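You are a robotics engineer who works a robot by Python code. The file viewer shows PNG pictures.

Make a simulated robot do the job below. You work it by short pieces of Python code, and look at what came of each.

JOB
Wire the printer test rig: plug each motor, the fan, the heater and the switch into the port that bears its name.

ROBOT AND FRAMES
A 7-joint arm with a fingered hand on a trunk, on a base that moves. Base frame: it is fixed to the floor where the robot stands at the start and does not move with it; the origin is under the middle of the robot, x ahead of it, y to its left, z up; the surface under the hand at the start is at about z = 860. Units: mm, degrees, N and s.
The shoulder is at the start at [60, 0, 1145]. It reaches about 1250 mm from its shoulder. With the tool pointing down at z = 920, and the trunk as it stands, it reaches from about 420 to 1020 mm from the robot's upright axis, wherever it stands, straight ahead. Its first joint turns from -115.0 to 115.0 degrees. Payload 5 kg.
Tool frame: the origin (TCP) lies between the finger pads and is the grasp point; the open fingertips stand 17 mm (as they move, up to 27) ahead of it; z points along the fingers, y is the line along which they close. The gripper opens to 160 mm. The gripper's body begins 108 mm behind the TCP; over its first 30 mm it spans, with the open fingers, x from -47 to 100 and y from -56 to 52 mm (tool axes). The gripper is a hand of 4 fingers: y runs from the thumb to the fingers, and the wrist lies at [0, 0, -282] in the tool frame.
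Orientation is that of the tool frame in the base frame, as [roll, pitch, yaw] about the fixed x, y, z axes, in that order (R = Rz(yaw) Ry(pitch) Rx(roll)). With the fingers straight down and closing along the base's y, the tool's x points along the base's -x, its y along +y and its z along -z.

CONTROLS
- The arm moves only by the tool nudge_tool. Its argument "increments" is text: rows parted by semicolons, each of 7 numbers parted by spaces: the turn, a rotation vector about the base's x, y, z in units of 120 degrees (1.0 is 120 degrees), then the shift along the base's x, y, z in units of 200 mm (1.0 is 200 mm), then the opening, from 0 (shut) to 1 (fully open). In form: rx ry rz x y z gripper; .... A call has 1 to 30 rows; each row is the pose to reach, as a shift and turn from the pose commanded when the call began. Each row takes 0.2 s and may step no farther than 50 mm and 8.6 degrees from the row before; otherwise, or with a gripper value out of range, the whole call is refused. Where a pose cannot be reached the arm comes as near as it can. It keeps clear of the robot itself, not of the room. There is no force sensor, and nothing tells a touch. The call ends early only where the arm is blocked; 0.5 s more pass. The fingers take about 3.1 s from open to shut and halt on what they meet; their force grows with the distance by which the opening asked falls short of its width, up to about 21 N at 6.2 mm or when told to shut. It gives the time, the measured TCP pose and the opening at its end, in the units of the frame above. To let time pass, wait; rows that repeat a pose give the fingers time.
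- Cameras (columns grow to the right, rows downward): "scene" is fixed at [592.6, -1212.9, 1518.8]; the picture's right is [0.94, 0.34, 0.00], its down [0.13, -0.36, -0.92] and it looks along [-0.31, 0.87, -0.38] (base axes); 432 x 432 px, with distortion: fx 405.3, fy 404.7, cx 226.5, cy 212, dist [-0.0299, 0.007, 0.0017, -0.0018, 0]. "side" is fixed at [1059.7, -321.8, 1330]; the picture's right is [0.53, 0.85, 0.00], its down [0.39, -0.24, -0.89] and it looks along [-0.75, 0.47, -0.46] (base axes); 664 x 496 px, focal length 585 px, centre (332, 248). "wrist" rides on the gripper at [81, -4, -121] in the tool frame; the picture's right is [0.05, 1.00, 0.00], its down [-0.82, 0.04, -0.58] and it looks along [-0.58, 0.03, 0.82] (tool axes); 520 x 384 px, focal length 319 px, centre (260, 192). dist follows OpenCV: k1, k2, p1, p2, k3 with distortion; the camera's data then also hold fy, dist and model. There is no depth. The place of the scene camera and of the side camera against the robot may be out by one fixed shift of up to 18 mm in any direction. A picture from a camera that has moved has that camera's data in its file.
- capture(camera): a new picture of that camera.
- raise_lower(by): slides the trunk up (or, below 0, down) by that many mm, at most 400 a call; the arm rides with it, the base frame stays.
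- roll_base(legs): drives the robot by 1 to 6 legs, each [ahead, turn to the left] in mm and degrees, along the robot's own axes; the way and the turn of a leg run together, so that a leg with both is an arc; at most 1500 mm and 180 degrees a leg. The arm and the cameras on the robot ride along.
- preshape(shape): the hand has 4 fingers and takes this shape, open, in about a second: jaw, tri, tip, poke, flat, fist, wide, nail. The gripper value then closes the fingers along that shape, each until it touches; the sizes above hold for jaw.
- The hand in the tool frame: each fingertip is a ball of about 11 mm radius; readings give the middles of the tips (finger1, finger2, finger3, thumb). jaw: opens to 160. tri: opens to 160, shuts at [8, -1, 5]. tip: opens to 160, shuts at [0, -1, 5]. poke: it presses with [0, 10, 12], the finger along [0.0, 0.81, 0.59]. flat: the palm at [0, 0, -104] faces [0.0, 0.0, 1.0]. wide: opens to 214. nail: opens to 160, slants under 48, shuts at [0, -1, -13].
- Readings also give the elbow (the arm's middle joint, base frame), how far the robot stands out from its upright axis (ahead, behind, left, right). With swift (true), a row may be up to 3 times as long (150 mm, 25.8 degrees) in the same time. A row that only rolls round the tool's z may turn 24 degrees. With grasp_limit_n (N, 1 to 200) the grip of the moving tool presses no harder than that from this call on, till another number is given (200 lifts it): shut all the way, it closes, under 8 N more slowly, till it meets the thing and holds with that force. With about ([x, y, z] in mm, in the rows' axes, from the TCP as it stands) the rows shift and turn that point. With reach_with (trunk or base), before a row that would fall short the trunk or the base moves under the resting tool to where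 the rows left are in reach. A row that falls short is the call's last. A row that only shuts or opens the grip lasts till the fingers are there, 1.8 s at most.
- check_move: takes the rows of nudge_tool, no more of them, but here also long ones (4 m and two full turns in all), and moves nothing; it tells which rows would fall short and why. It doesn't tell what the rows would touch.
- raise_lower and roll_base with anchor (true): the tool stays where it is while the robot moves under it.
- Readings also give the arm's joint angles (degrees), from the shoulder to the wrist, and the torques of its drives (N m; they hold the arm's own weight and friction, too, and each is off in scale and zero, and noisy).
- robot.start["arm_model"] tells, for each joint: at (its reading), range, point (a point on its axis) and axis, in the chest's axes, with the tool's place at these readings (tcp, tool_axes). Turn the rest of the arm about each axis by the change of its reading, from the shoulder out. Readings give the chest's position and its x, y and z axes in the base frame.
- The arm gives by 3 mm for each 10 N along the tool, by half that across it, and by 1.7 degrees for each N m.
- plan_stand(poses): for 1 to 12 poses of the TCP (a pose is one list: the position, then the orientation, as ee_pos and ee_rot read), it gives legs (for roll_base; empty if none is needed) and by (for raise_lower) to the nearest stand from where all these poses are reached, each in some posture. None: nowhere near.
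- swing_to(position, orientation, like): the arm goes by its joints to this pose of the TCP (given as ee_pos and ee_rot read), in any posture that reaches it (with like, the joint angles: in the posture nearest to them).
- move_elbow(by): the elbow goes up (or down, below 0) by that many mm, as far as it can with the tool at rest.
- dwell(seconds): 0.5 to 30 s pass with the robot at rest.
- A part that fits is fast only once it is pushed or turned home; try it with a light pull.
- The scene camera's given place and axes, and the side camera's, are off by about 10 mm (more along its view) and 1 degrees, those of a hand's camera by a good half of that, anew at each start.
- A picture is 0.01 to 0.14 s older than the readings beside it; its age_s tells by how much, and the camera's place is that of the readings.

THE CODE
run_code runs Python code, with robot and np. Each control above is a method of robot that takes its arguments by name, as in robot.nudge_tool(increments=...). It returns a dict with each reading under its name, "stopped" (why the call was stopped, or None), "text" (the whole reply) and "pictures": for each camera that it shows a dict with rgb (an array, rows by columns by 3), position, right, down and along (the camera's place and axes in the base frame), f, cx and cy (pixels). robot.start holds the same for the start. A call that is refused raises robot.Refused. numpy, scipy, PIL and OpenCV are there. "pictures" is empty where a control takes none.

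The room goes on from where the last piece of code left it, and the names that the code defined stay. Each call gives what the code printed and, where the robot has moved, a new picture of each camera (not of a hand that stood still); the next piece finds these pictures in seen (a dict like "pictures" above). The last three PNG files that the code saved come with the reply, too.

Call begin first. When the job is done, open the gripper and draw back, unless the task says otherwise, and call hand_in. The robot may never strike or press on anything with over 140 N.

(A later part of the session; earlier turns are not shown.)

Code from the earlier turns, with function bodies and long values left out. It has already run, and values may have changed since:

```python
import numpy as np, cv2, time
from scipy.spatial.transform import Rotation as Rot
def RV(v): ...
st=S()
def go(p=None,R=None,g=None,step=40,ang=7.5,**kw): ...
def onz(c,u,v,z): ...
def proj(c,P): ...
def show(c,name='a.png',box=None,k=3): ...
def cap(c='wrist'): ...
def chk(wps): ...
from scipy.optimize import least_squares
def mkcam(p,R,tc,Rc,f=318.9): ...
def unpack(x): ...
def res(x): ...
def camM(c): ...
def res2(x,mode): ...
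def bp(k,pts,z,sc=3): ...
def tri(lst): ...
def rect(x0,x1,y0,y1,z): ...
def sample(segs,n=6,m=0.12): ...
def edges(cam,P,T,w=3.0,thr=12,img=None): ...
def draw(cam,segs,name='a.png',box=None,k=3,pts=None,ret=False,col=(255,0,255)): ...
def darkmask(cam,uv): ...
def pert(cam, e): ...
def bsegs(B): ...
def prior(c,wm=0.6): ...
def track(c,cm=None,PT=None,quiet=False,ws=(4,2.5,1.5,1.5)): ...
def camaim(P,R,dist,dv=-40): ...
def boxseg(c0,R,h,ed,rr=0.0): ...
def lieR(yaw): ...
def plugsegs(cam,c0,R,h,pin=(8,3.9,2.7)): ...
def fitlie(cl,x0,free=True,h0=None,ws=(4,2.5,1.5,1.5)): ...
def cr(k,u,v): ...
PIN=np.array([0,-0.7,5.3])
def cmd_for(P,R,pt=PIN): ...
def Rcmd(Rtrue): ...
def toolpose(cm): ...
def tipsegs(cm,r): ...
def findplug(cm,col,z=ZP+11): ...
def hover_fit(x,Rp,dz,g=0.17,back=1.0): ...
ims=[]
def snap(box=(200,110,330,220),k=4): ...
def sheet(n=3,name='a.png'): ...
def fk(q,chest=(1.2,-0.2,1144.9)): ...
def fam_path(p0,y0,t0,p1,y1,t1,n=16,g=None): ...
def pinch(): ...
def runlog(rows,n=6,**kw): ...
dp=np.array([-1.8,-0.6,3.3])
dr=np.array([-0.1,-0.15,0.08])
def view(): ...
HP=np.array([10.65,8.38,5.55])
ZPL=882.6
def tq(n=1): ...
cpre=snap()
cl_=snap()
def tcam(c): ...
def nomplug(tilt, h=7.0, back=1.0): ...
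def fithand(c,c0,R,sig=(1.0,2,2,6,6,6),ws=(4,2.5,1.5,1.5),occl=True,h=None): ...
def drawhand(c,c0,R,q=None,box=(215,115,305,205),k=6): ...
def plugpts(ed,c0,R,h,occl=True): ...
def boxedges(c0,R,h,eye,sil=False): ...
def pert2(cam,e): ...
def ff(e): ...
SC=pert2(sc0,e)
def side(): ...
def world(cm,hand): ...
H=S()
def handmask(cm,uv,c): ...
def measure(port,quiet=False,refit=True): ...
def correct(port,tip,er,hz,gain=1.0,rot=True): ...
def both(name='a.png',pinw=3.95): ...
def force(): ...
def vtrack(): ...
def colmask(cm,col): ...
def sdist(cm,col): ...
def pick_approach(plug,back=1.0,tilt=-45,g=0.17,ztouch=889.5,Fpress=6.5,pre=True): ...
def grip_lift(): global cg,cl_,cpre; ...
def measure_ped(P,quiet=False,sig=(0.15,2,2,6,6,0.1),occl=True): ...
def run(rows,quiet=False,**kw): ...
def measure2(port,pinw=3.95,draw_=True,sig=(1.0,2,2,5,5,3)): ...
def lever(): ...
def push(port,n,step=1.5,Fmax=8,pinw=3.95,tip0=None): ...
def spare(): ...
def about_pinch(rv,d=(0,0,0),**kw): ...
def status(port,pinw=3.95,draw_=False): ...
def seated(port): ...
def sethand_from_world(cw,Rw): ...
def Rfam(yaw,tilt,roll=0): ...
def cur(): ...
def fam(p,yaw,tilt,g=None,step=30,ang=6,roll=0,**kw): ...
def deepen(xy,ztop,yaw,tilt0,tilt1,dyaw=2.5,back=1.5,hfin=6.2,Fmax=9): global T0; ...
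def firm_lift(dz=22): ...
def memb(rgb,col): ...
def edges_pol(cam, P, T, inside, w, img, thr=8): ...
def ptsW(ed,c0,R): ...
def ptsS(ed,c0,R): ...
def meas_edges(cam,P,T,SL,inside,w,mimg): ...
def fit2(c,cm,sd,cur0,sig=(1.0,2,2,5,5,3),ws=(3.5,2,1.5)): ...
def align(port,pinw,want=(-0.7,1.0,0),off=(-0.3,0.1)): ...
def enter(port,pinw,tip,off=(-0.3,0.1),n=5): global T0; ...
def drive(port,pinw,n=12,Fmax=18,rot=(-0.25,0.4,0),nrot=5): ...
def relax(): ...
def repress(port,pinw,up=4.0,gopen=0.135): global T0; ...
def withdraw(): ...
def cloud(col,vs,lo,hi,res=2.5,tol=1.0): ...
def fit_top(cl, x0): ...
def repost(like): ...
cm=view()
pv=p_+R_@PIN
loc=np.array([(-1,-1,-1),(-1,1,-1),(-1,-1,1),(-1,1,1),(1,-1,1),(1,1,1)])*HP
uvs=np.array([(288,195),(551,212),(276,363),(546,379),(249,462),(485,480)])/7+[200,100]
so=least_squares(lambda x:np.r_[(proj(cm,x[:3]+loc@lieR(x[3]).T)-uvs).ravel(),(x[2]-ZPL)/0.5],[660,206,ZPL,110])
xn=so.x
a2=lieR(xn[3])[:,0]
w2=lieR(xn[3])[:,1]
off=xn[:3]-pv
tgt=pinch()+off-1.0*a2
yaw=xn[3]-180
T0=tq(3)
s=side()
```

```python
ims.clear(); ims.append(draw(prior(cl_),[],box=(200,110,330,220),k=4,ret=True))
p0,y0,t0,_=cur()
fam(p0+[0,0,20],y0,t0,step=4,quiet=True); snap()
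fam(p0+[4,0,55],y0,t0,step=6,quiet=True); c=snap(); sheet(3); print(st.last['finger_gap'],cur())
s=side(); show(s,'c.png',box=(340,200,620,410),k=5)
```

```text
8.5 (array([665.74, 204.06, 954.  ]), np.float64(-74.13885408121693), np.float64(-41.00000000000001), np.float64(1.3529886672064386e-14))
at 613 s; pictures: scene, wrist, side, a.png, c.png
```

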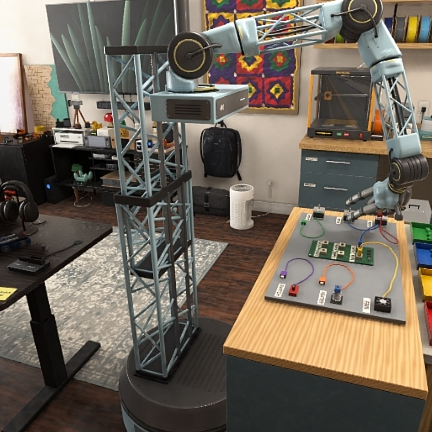

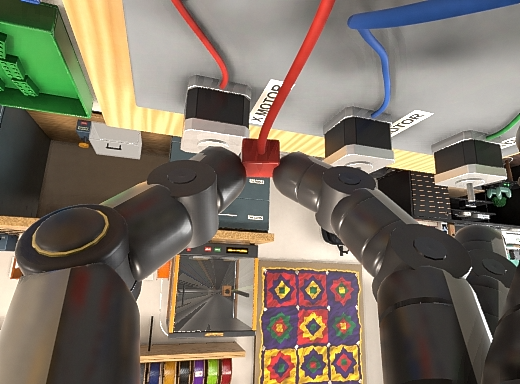

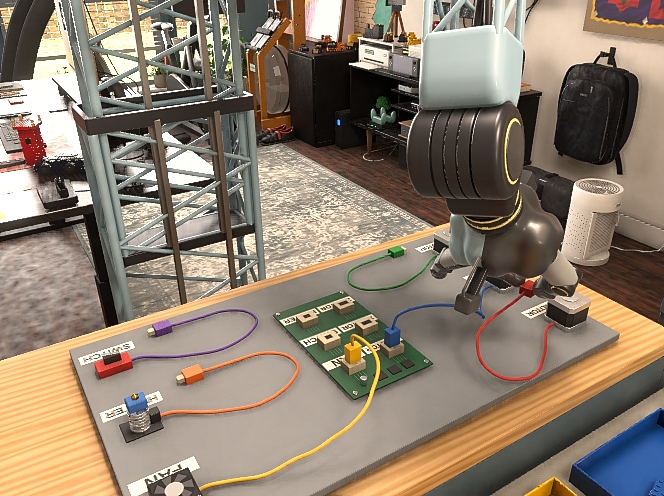

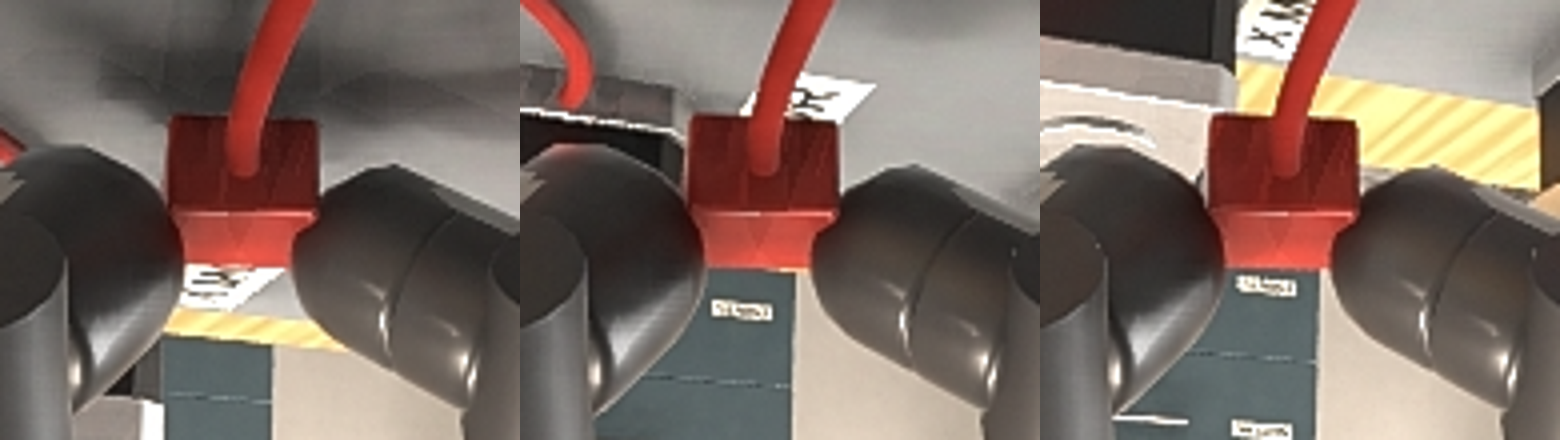

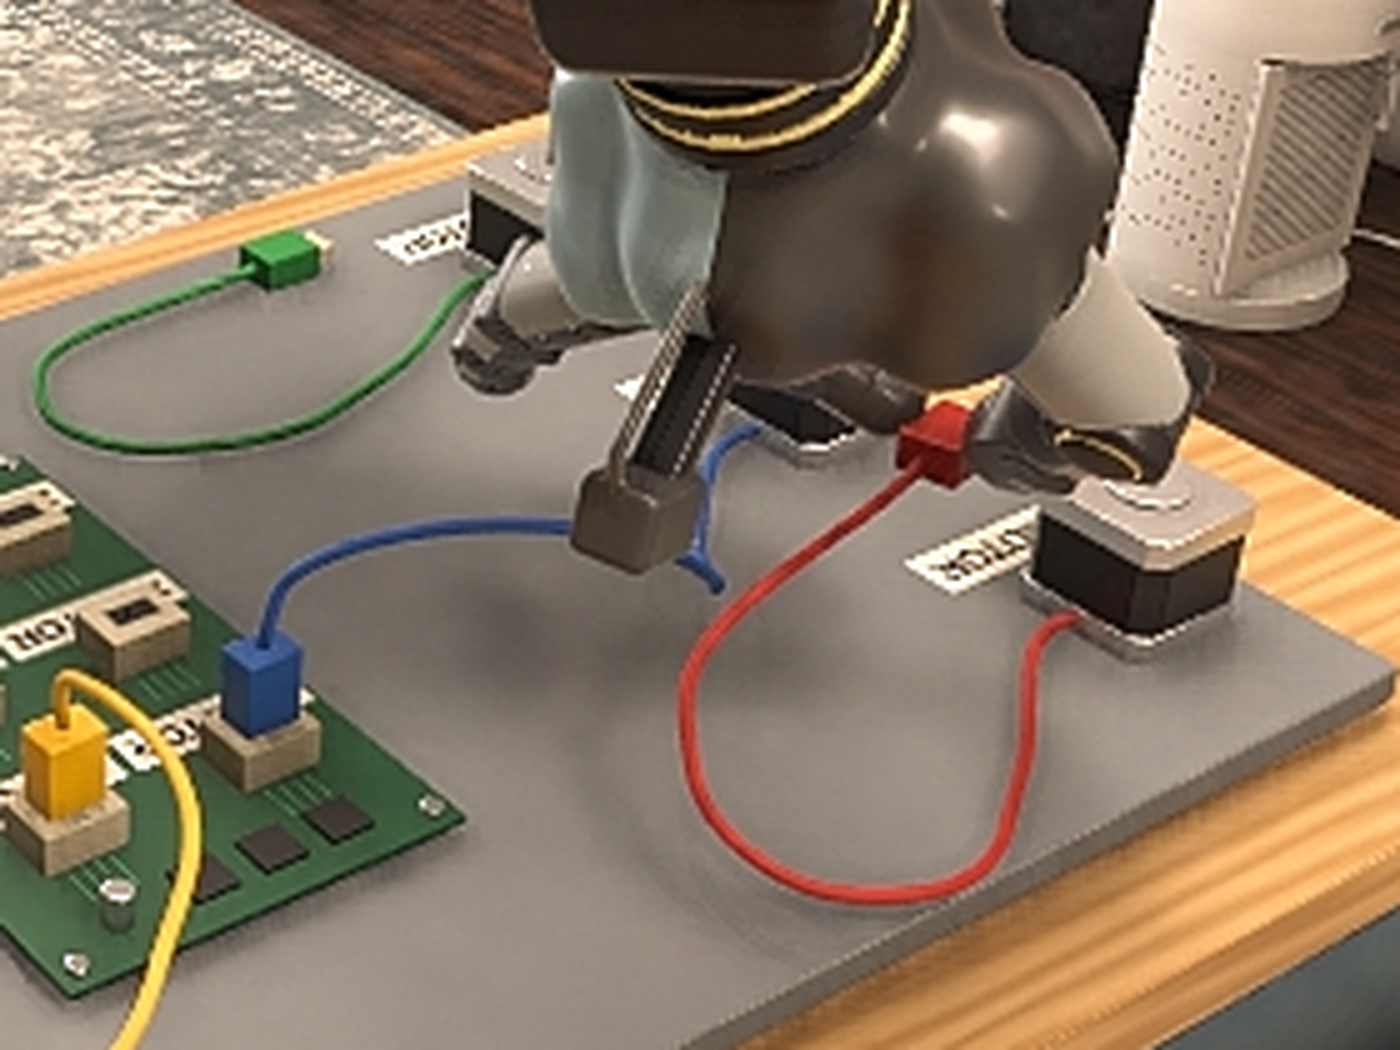

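```python
H.col='red'
c0,Rh=nomplug(-41,h=7.0,back=0.0)
c0n,Rhn,x,q=fithand(c,c0,Rh); print(x); drawhand(c,c0n,Rhn,q)
Rt=RV(dr)@st.R; print('plug centre rel pinch (world)',Rt@(c0n-PIN), 'axis',Rt@Rhn[:,0],'up',Rt@Rhn[:,2])
SH=np.array([677.7,276.1,933.0])
fam([672,240,962],-76,-41,step=8,quiet=True); cm=view()
ims.append(draw(cm,[(SH,SH-[0,0,16])],box=(200,80,320,200),k=4.5,ret=True))
fam([676,262,958],-76,-41,step=8,quiet=True); cm=view()
ims.append(draw(cm,[(SH,SH-[0,0,16])],box=(200,80,320,200),k=4.5,ret=True))
sheet(3); s=side(); draw(s,[(SH,SH-[0,0,16])],name='c.png',box=(500,230,620,340),k=8)
```

```text
[ 2.07 -0.96 -1.05 -1.23 -5.52 -5.21]
plug centre rel pinch (world) [ 0.36  2.26 -8.05] axis [-0.18  0.98  0.1 ] up [ 0.  -0.1  1. ]
at 617 s; pictures: scene, wrist, side, a.png, c.png
```

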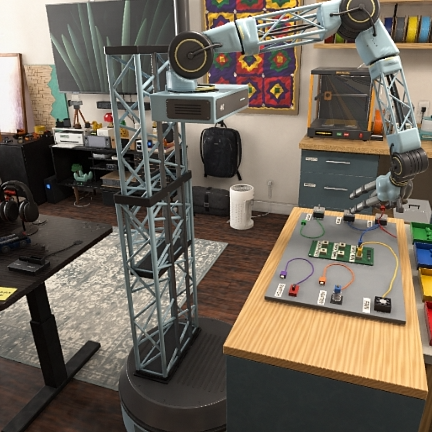

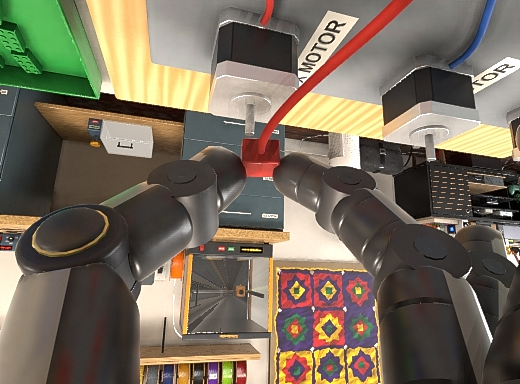

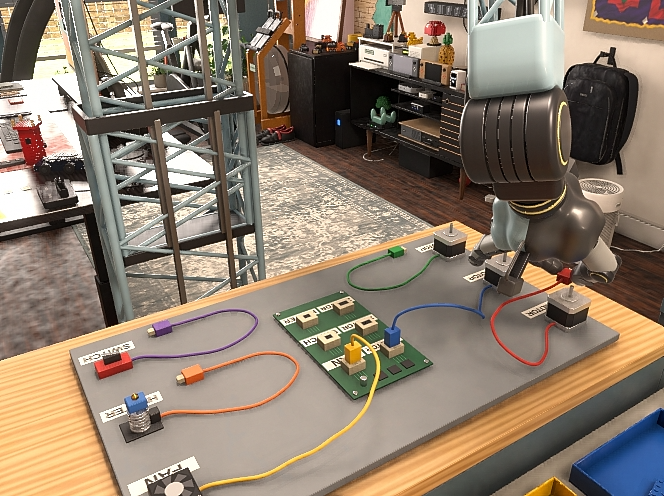

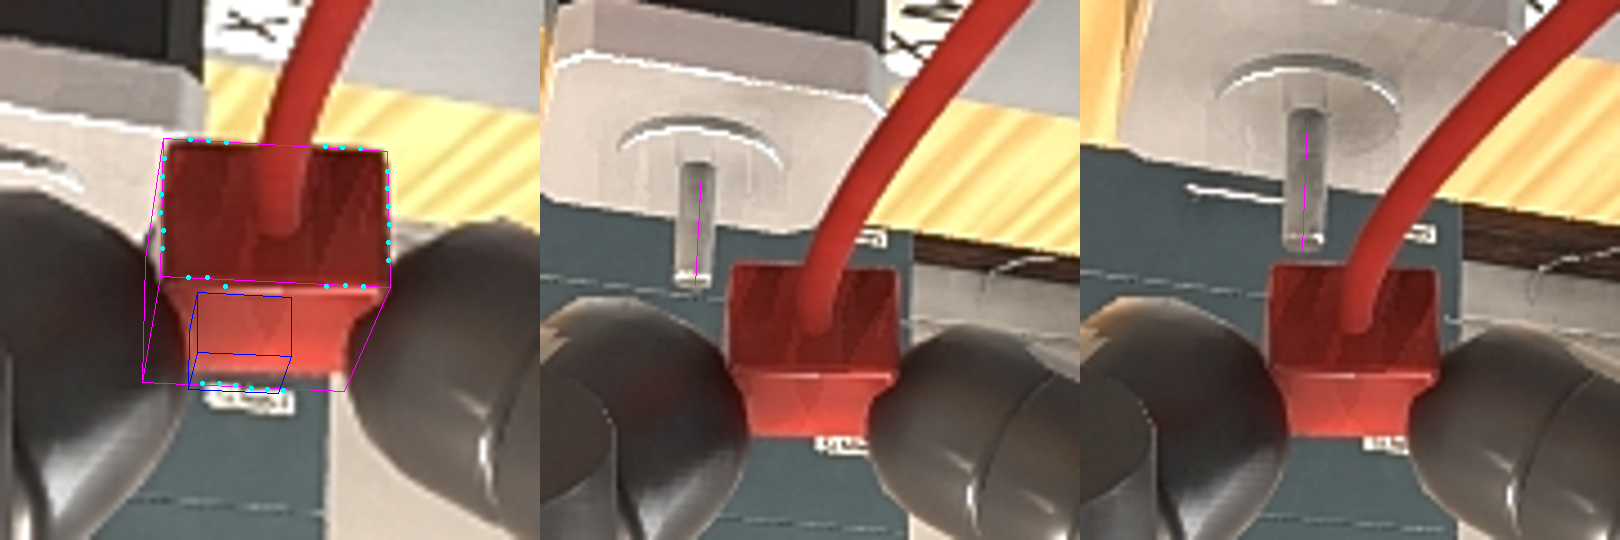

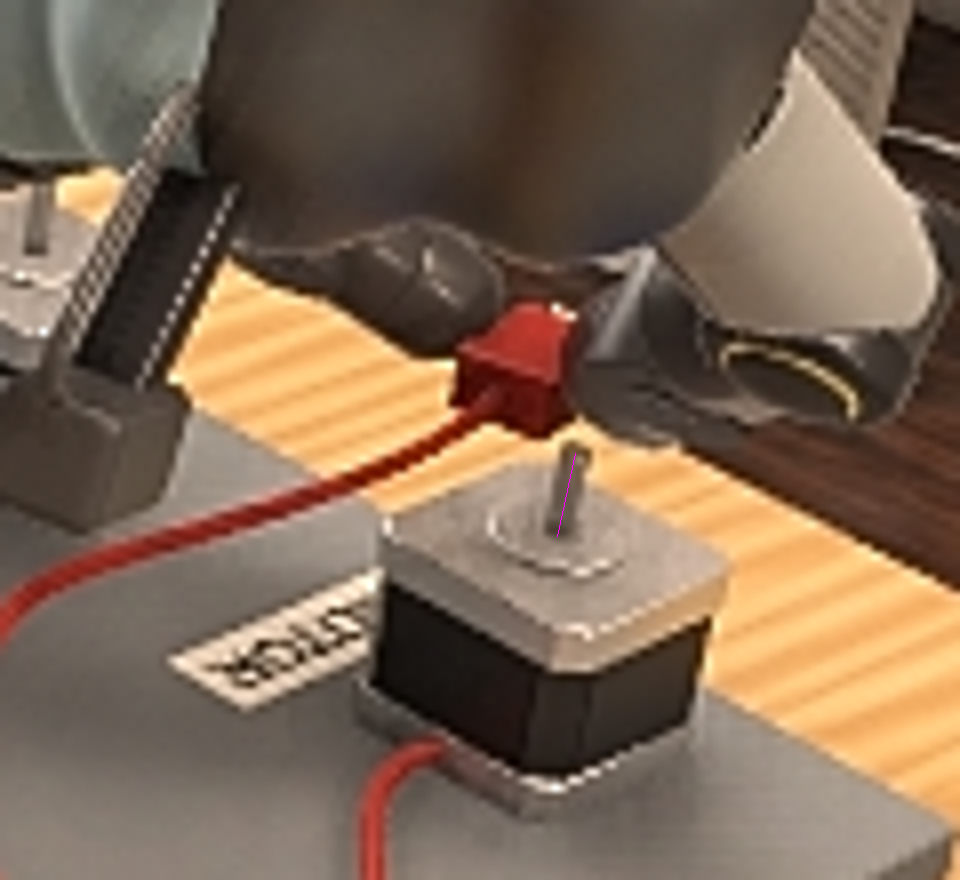

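```python
ims.clear(); bx=(200,100,330,210)
P=SH+[-0.3,-0.2,0]; yaw=-76
fam(P+[0,0,22],yaw,-41,step=4,quiet=True); fam(P+[0,0,17],yaw,-41,step=4,quiet=True); T0=tq(3); snap(box=bx)
for h in (14.5,13.3,12.1,10.9):
    r=fam(P+[0,0,h],yaw,-41,quiet=True); F=abs((tq(2)-T0)[5])/lever(); print('h',h,'F %.1f'%F,r['finger_gap']); snap(box=bx)
    if F>2: break
sheet(3); s=side(); draw(s,[],name='c.png',box=(500,230,620,340),k=8)
```

```text
h 14.5 F 0.1 8.5
h 13.3 F 2.0 8.6
at 623 s; pictures: scene, wrist, side, a.png, c.png
```

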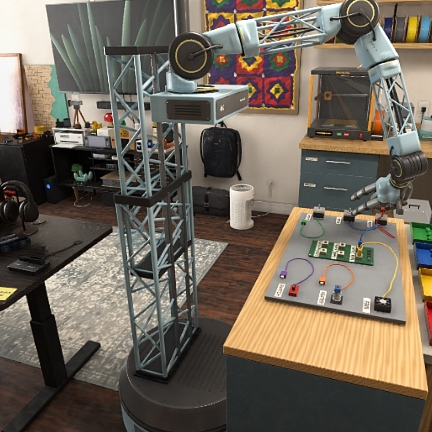

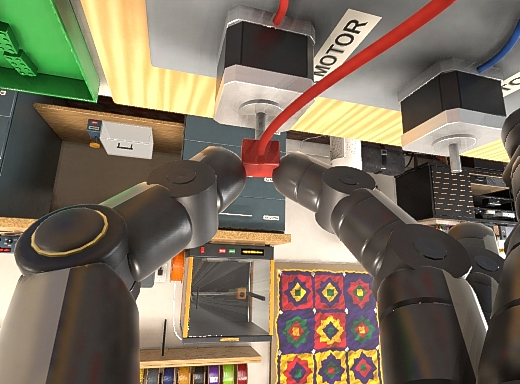

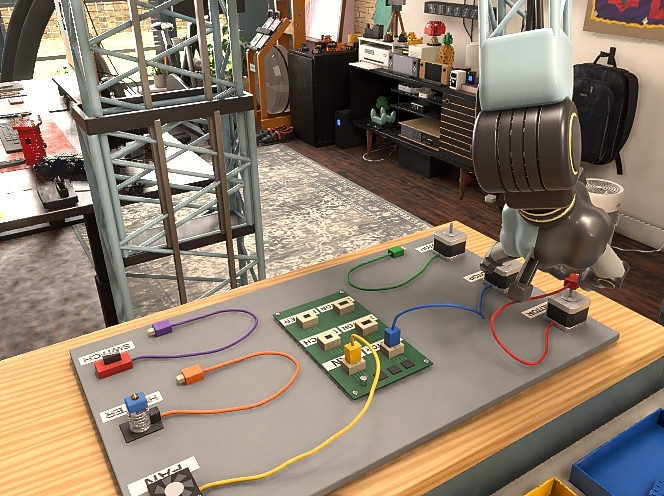

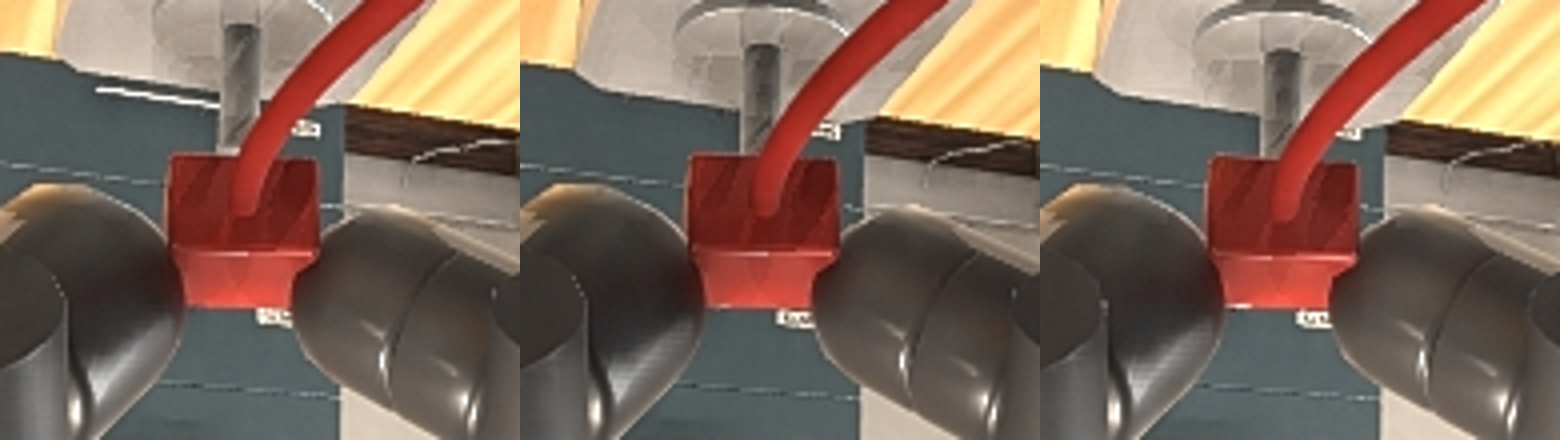

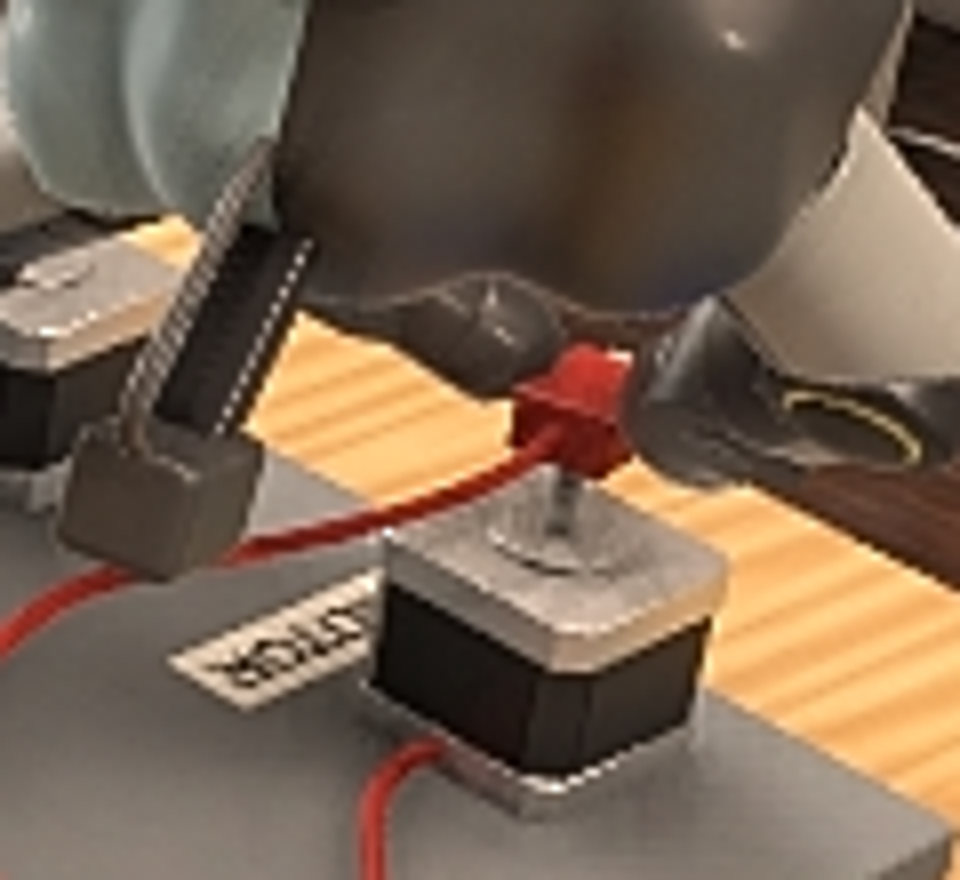

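```python
def slide(P,yaw,h,tilt0,tilt1,dyaw=2.5,back=0.0,hfin=6.2,Fmax=9,n=4):
    a=np.array([-np.cos(np.radians(yaw)),-np.sin(np.radians(yaw)),0]); bx=(200,100,330,210)
    go(g=0.0,grasp_limit_n=1,quiet=True); robot.dwell(seconds=1); snap(box=bx)
    hs=np.linspace(h,hfin,n+1)[1:]
    for i,hh in enumerate(hs):
        f_=(i+1)/len(hs); r=fam(P-a*back*f_+[0,0,hh],yaw+dyaw*f_,tilt0+(tilt1-tilt0)*f_,ang=1.5,quiet=True); d=tq(1)-T0; F=abs(d[5])/lever()
        print('h %.1f'%hh,'F %.1f'%F,d[4:],'ee-cmd',np.array(r['ee_pos'])-st.p-dp,r['finger_gap']); snap(box=bx)
        if F>Fmax: break
slide(P,yaw,13.3,-41,-47,dyaw=2.0,back=0.0,hfin=6.4); sheet(3)
s=side(); draw(s,[],name='c.png',box=(500,230,620,340),k=8)
```

```text
h 11.6 F 3.5 [-0.21 -0.68 -0.09] ee-cmd [-0.32  0.14  1.32] 9.0
h 9.9 F 0.3 [ 0.07  0.05 -0.14] ee-cmd [-1.18 -1.36 -0.26] 8.5
h 8.1 F 1.3 [-0.03 -0.28  0.02] ee-cmd [-0.34 -0.17  0.66] 7.5
h 6.4 F 0.0 [ 0.01 -0.01 -0.08] ee-cmd [ 0.8  -1.98 -0.91] 7.4
at 631 s; pictures: scene, wrist, side, a.png, c.png
```

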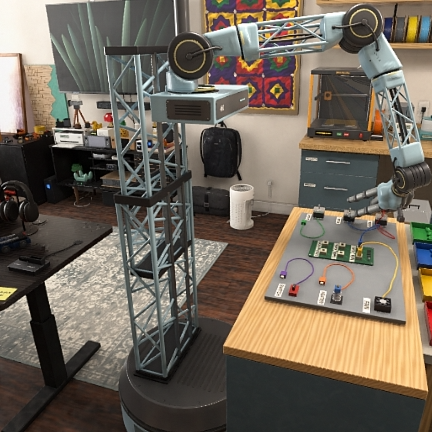

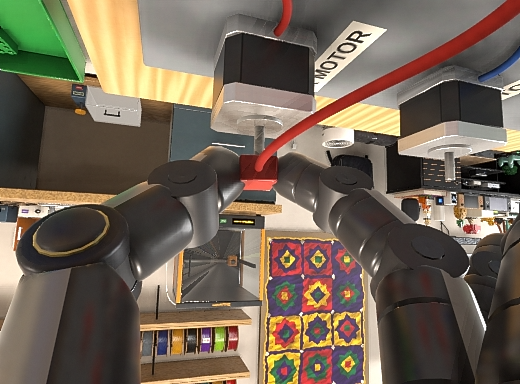

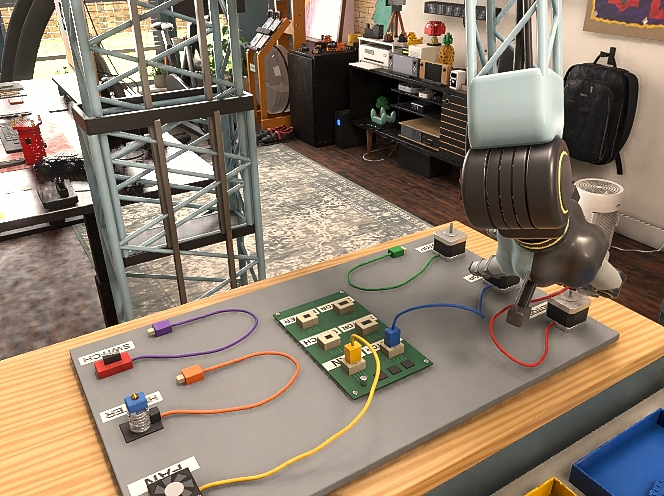

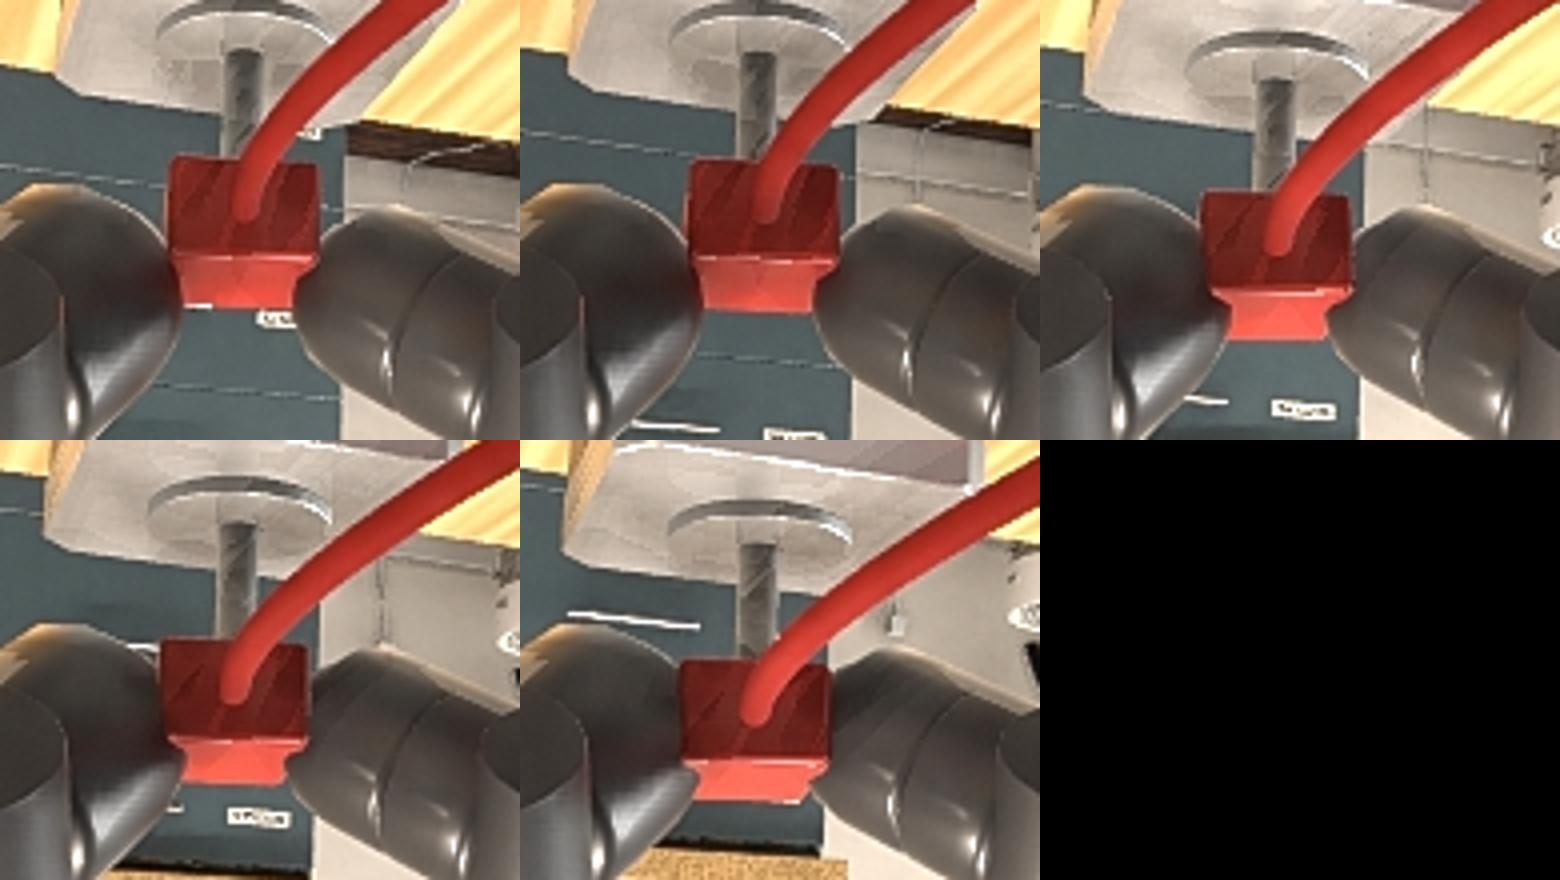

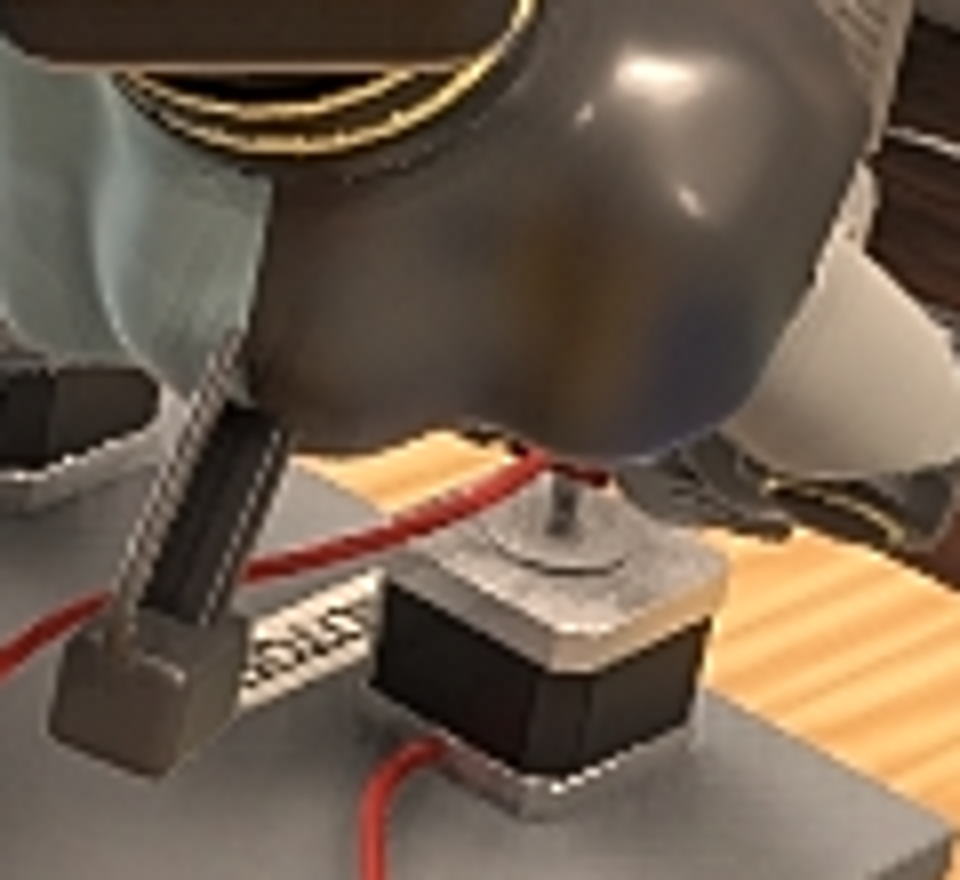

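```python
ims.clear(); c=cap(); print(st.last['fingertips'])
refblue=H.ref
drawhand(c,*refblue,box=(215,125,305,215))
c0,Rh=nomplug(-47,h=0,back=3)
c0n,Rhn,x,q=fithand(c,c0,Rh,sig=(2,2,2,6,6,6)); print(x); drawhand(c,c0n,Rhn,q,box=(215,125,305,215)); sheet(2)
print('blue: pinch in plug frame',refblue[1].T@(PIN-refblue[0]),' red',Rhn.T@(PIN-c0n), Rot.from_matrix(refblue[1].T@Rhn).as_rotvec(degrees=True))
```

```text
[[30.6, 118.4, -9.0], [0.8, 14.3, 7.0], [-30.2, 117.3, -9.3], [1.0, -19.0, 5.0]]
[ 6.88 -0.55 -1.73  0.9  -1.09  0.03]
blue: pinch in plug frame [-3.63  0.15  0.62]  red [-9.85  0.59  1.9 ] [4.16 0.09 0.9 ]
at 631 s; pictures: a.png
```

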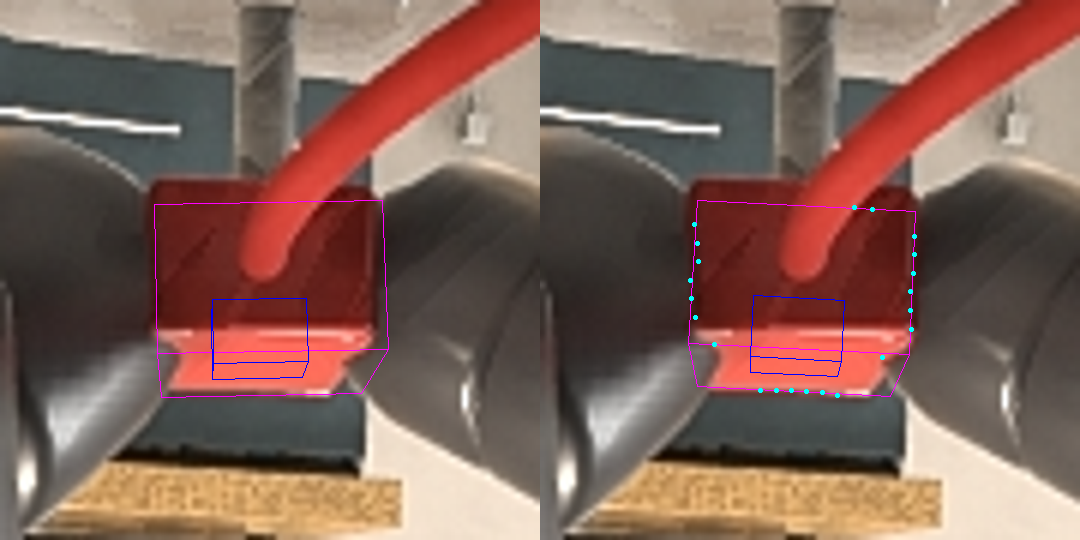

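```python
def manfit(c,c0,R,corn,front=None,box=(215,125),k=6):
    cm=tcam(c); uv=np.array(corn)/k+box; L=np.array([(-1,-1,-1),(-1,1,-1),(-1,-1,1),(-1,1,1)])*HP
    pose=lambda x:(c0+R@x[:3],R@RV(x[3:]))
    def ff(x):
        cc,RR=pose(x); r=[(proj(cm,cc+L@RR.T)-uv).ravel()/0.4]
        if front is not None:
            e=proj(cm,cc+(np.array([(1,-1,1),(1,1,1)])*HP)@RR.T); d=e[1]-e[0]; n=np.array([-d[1],d[0]])/np.linalg.norm(d)
            r.append((np.array(front)/k+box-e[0])@n/0.4)
        r.append(x/np.array([3,3,3,10,10,5])); return np.concatenate(r)
    so=least_squares(ff,np.zeros(6)); return pose(so.x)
c0m,Rm=manfit(c,c0,Rh,[(151,177),(376,186),(150,326),(373,333)],[(175,389),(335,393)])
c0n,Rhn,x,q=fithand(c,c0m,Rm,ws=(2,1.5,1.5)); print(x); ims.clear(); drawhand(c,c0m,Rm,box=(215,125,305,215)); drawhand(c,c0n,Rhn,q,box=(215,125,305,215)); sheet(2)
for cc,RR in ((c0m,Rm),(c0n,Rhn)): print(RR.T@(PIN-cc), Rot.from_matrix(Rh.T@RR).as_rotvec(degrees=True))
```

```text
[-0.55 -0.57  0.15 -2.4   0.06 -3.13]
[-4.7   1.    2.12] [-0.96 -4.78 -3.44]
[-4.23  1.26  2.02] [-3.23 -4.68 -6.68]
at 631 s; pictures: a.png
```

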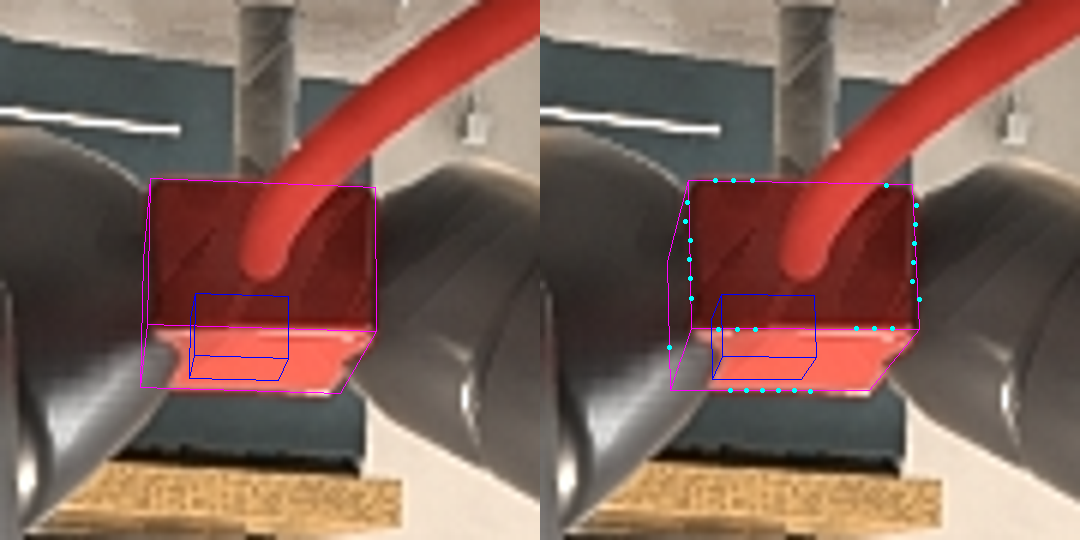

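```python
ims.clear()
for hh,tl in ((5.6,-48.5),(4.9,-50)):
    r=fam(P+[0,0,hh],yaw+2,tl,ang=1.5,quiet=True); d=tq(1)-T0; F=abs(d[5])/lever(); print('h %.1f'%hh,'F %.1f'%F,d[4:],'ee-cmd',np.array(r['ee_pos'])-st.p-dp,r['finger_gap']); snap(box=(200,100,330,210))
    if F>7: break
c=firm_lift(); sheet(2)
show(c,'b.png',box=(215,125,305,215),k=6)
```

```text
h 5.6 F 0.2 [-0.1  -0.05 -0.16] ee-cmd [1.18 2.01 0.49] 7.4
h 4.9 F 0.4 [0.16 0.08 0.12] ee-cmd [ 1.25  0.8  -0.61] 7.4
7.8 [[29.3, 104.7, 0.4], [0.8, 14.3, 7.0], [-30.1, 108.0, -1.5], [-0.7, -16.7, 4.0]]
at 638 s; pictures: scene, wrist, side, a.png, b.png
```

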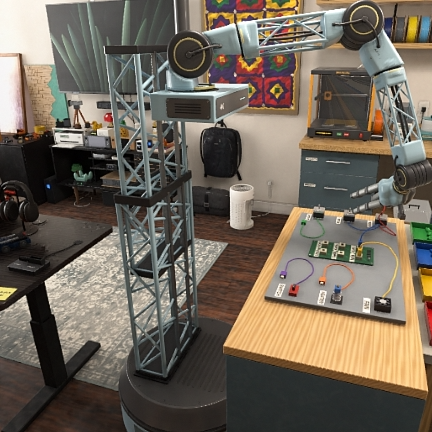

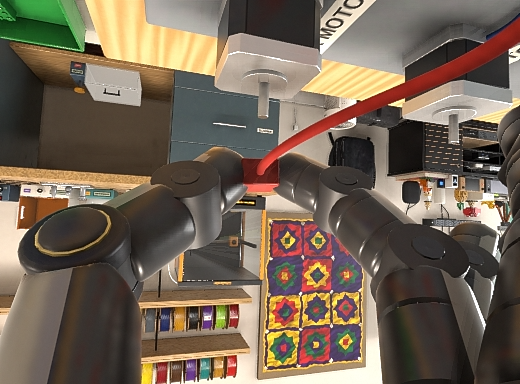

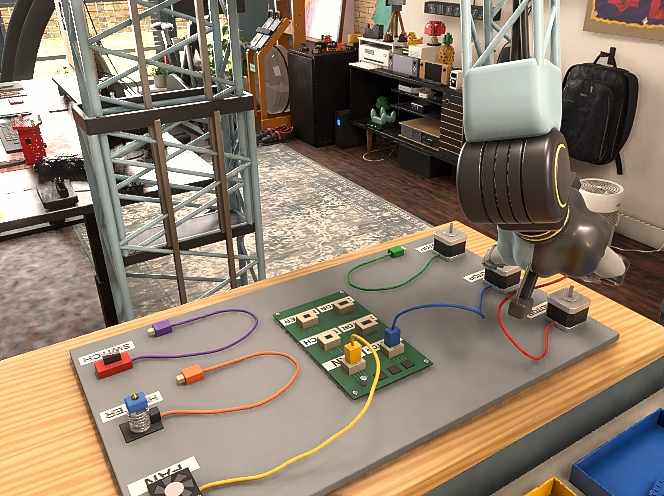

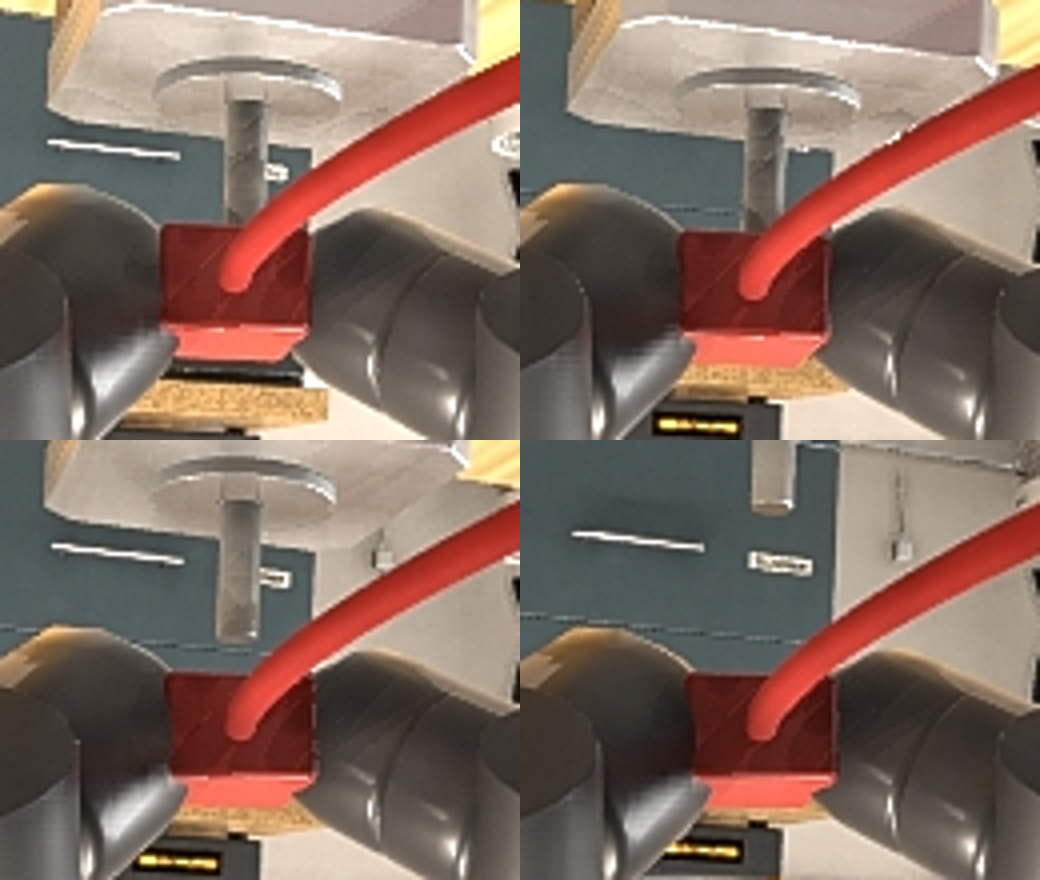

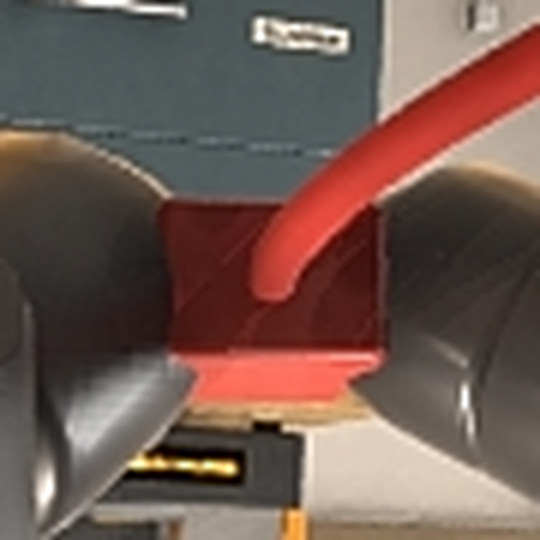

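```python
c0,Rh=nomplug(-48,h=0,back=3)
c0m,Rm=manfit(c,c0,Rh,[(162,202),(384,206),(163,351),(386,351)],[(190,399),(345,398)])
c0n,Rhn,x,q=fithand(c,c0m,Rm,ws=(2,1.5,1.5),sig=(1,1,1,3,3,2)); print(x); ims.clear(); drawhand(c,c0m,Rm,box=(215,125,305,215)); drawhand(c,c0n,Rhn,q,box=(215,125,305,215)); sheet(2)
for cc,RR in ((c0m,Rm),(c0n,Rhn)): print(RR.T@(PIN-cc), Rot.from_matrix(Rh.T@RR).as_rotvec(degrees=True))
pts=np.array([(1050,675),(1020,700),(993,728),(986,750),(1000,775),(1030,793),(1065,795),(1100,783),(1118,755),(1112,720),(1100,690),(1095,660),(1108,648)])/2
W=np.array([onz(SC,u,v,879) for u,v in pts]); print(W[:,:2].round(0).tolist(), np.linalg.norm(np.diff(W,axis=0),axis=1).sum())
print(st.last['joint angles'])
def wpf(p,yaw,tilt,roll=0):
    R=Rcmd(Rfam(yaw,tilt,roll)); return (cmd_for(np.array(p,float),R),R,None)
chk([wpf([660,240,990],-60,-35),wpf([630,200,1000],-40,-15),wpf([590,160,1000],-15,5),wpf([560,110,985],0,25),wpf([555,60,960],0,42),wpf([555,36,945],0,42),wpf([555,36,910],0,42)])
```

```text
[ 1.33  0.09 -0.11  1.24 -0.84 -1.16]
[-6.26 -0.    1.09] [-2.4  -3.26 -3.61]
[-7.57 -0.22  1.31] [-1.16 -4.16 -4.72]
[[674.0, 203.0], [682.0, 167.0], [693.0, 132.0], [705.0, 114.0], [725.0, 104.0], [745.0, 107.0], [756.0, 122.0], [760.0, 147.0], [750.0, 175.0], [727.0, 199.0], [702.0, 217.0], [679.0, 240.0], [675.0, 258.0]] 326.2010932900041
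[-16.9, 76.8, -15.7, 86.2, 80.1, 67.0, 108.0]
every row is in reach
fingertips at the last pose, as now bent (base frame): [[574.0, -70.0, 934.0], [556.0, 21.0, 909.0], [529.0, -73.0, 895.0], [554.0, 52.0, 911.0]]
at 638 s; pictures: scene, wrist, side, a.png
```

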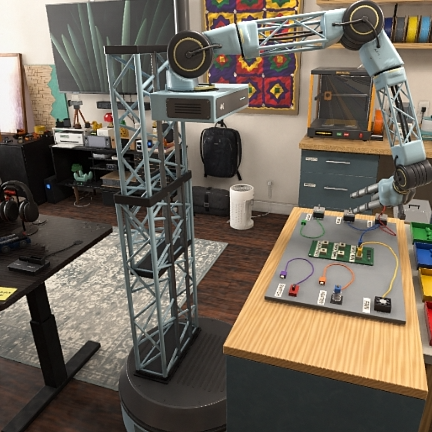

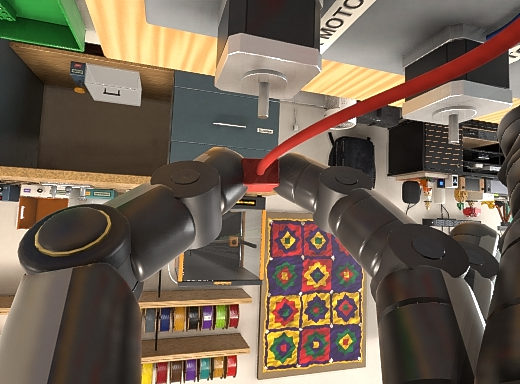

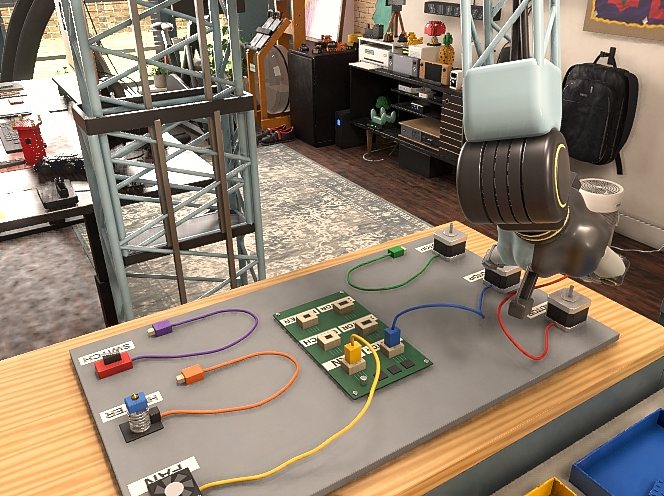

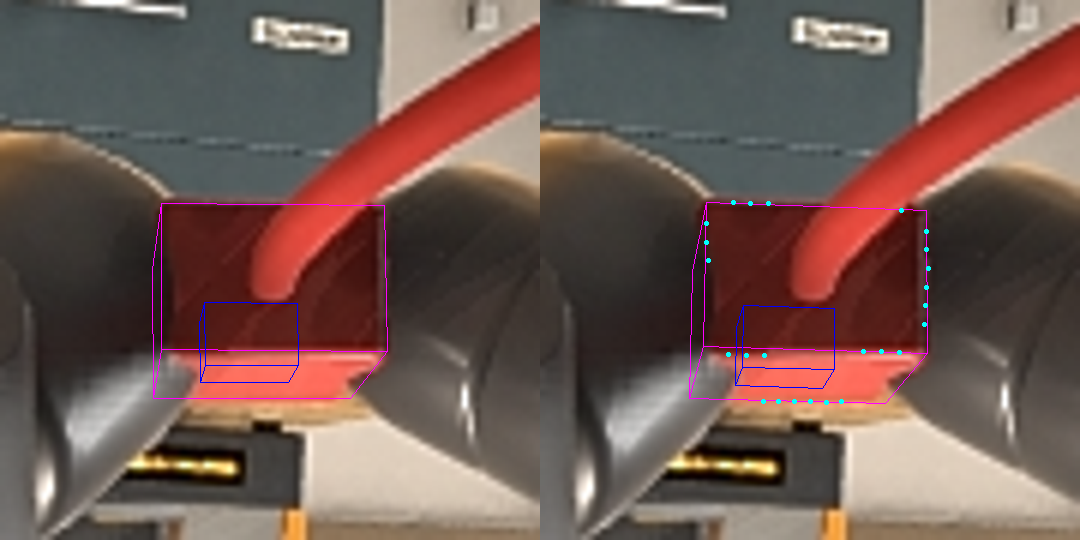

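```python
H.col='red'; H.ref=H.cur=(c0m,Rm)
go(g=0.03,grasp_limit_n=9,quiet=True); ims.clear()
for p,yw,tl in (([665,245,990],-66,-40),([640,205,1000],-45,-20),([600,170,1000],-20,0)):
    r=fam(p,yw,tl,step=12,ang=4,quiet=True); print(r['joint angles'],r['finger_gap']); snap(box=(160,60,380,240),k=2.4)
sheet(3); s=side(); show(s,'c.png',box=(300,150,620,410),k=4)
```

```text
[-22.2, 71.0, -21.7, 91.2, 73.6, 64.2, 107.3] 6.7
[-33.4, 66.0, -29.0, 97.9, 62.2, 51.7, 99.3] 6.7
[-38.7, 59.1, -25.1, 113.8, 67.0, 23.3, 69.8] 7.5
at 644 s; pictures: scene, wrist, side, a.png, c.png
```

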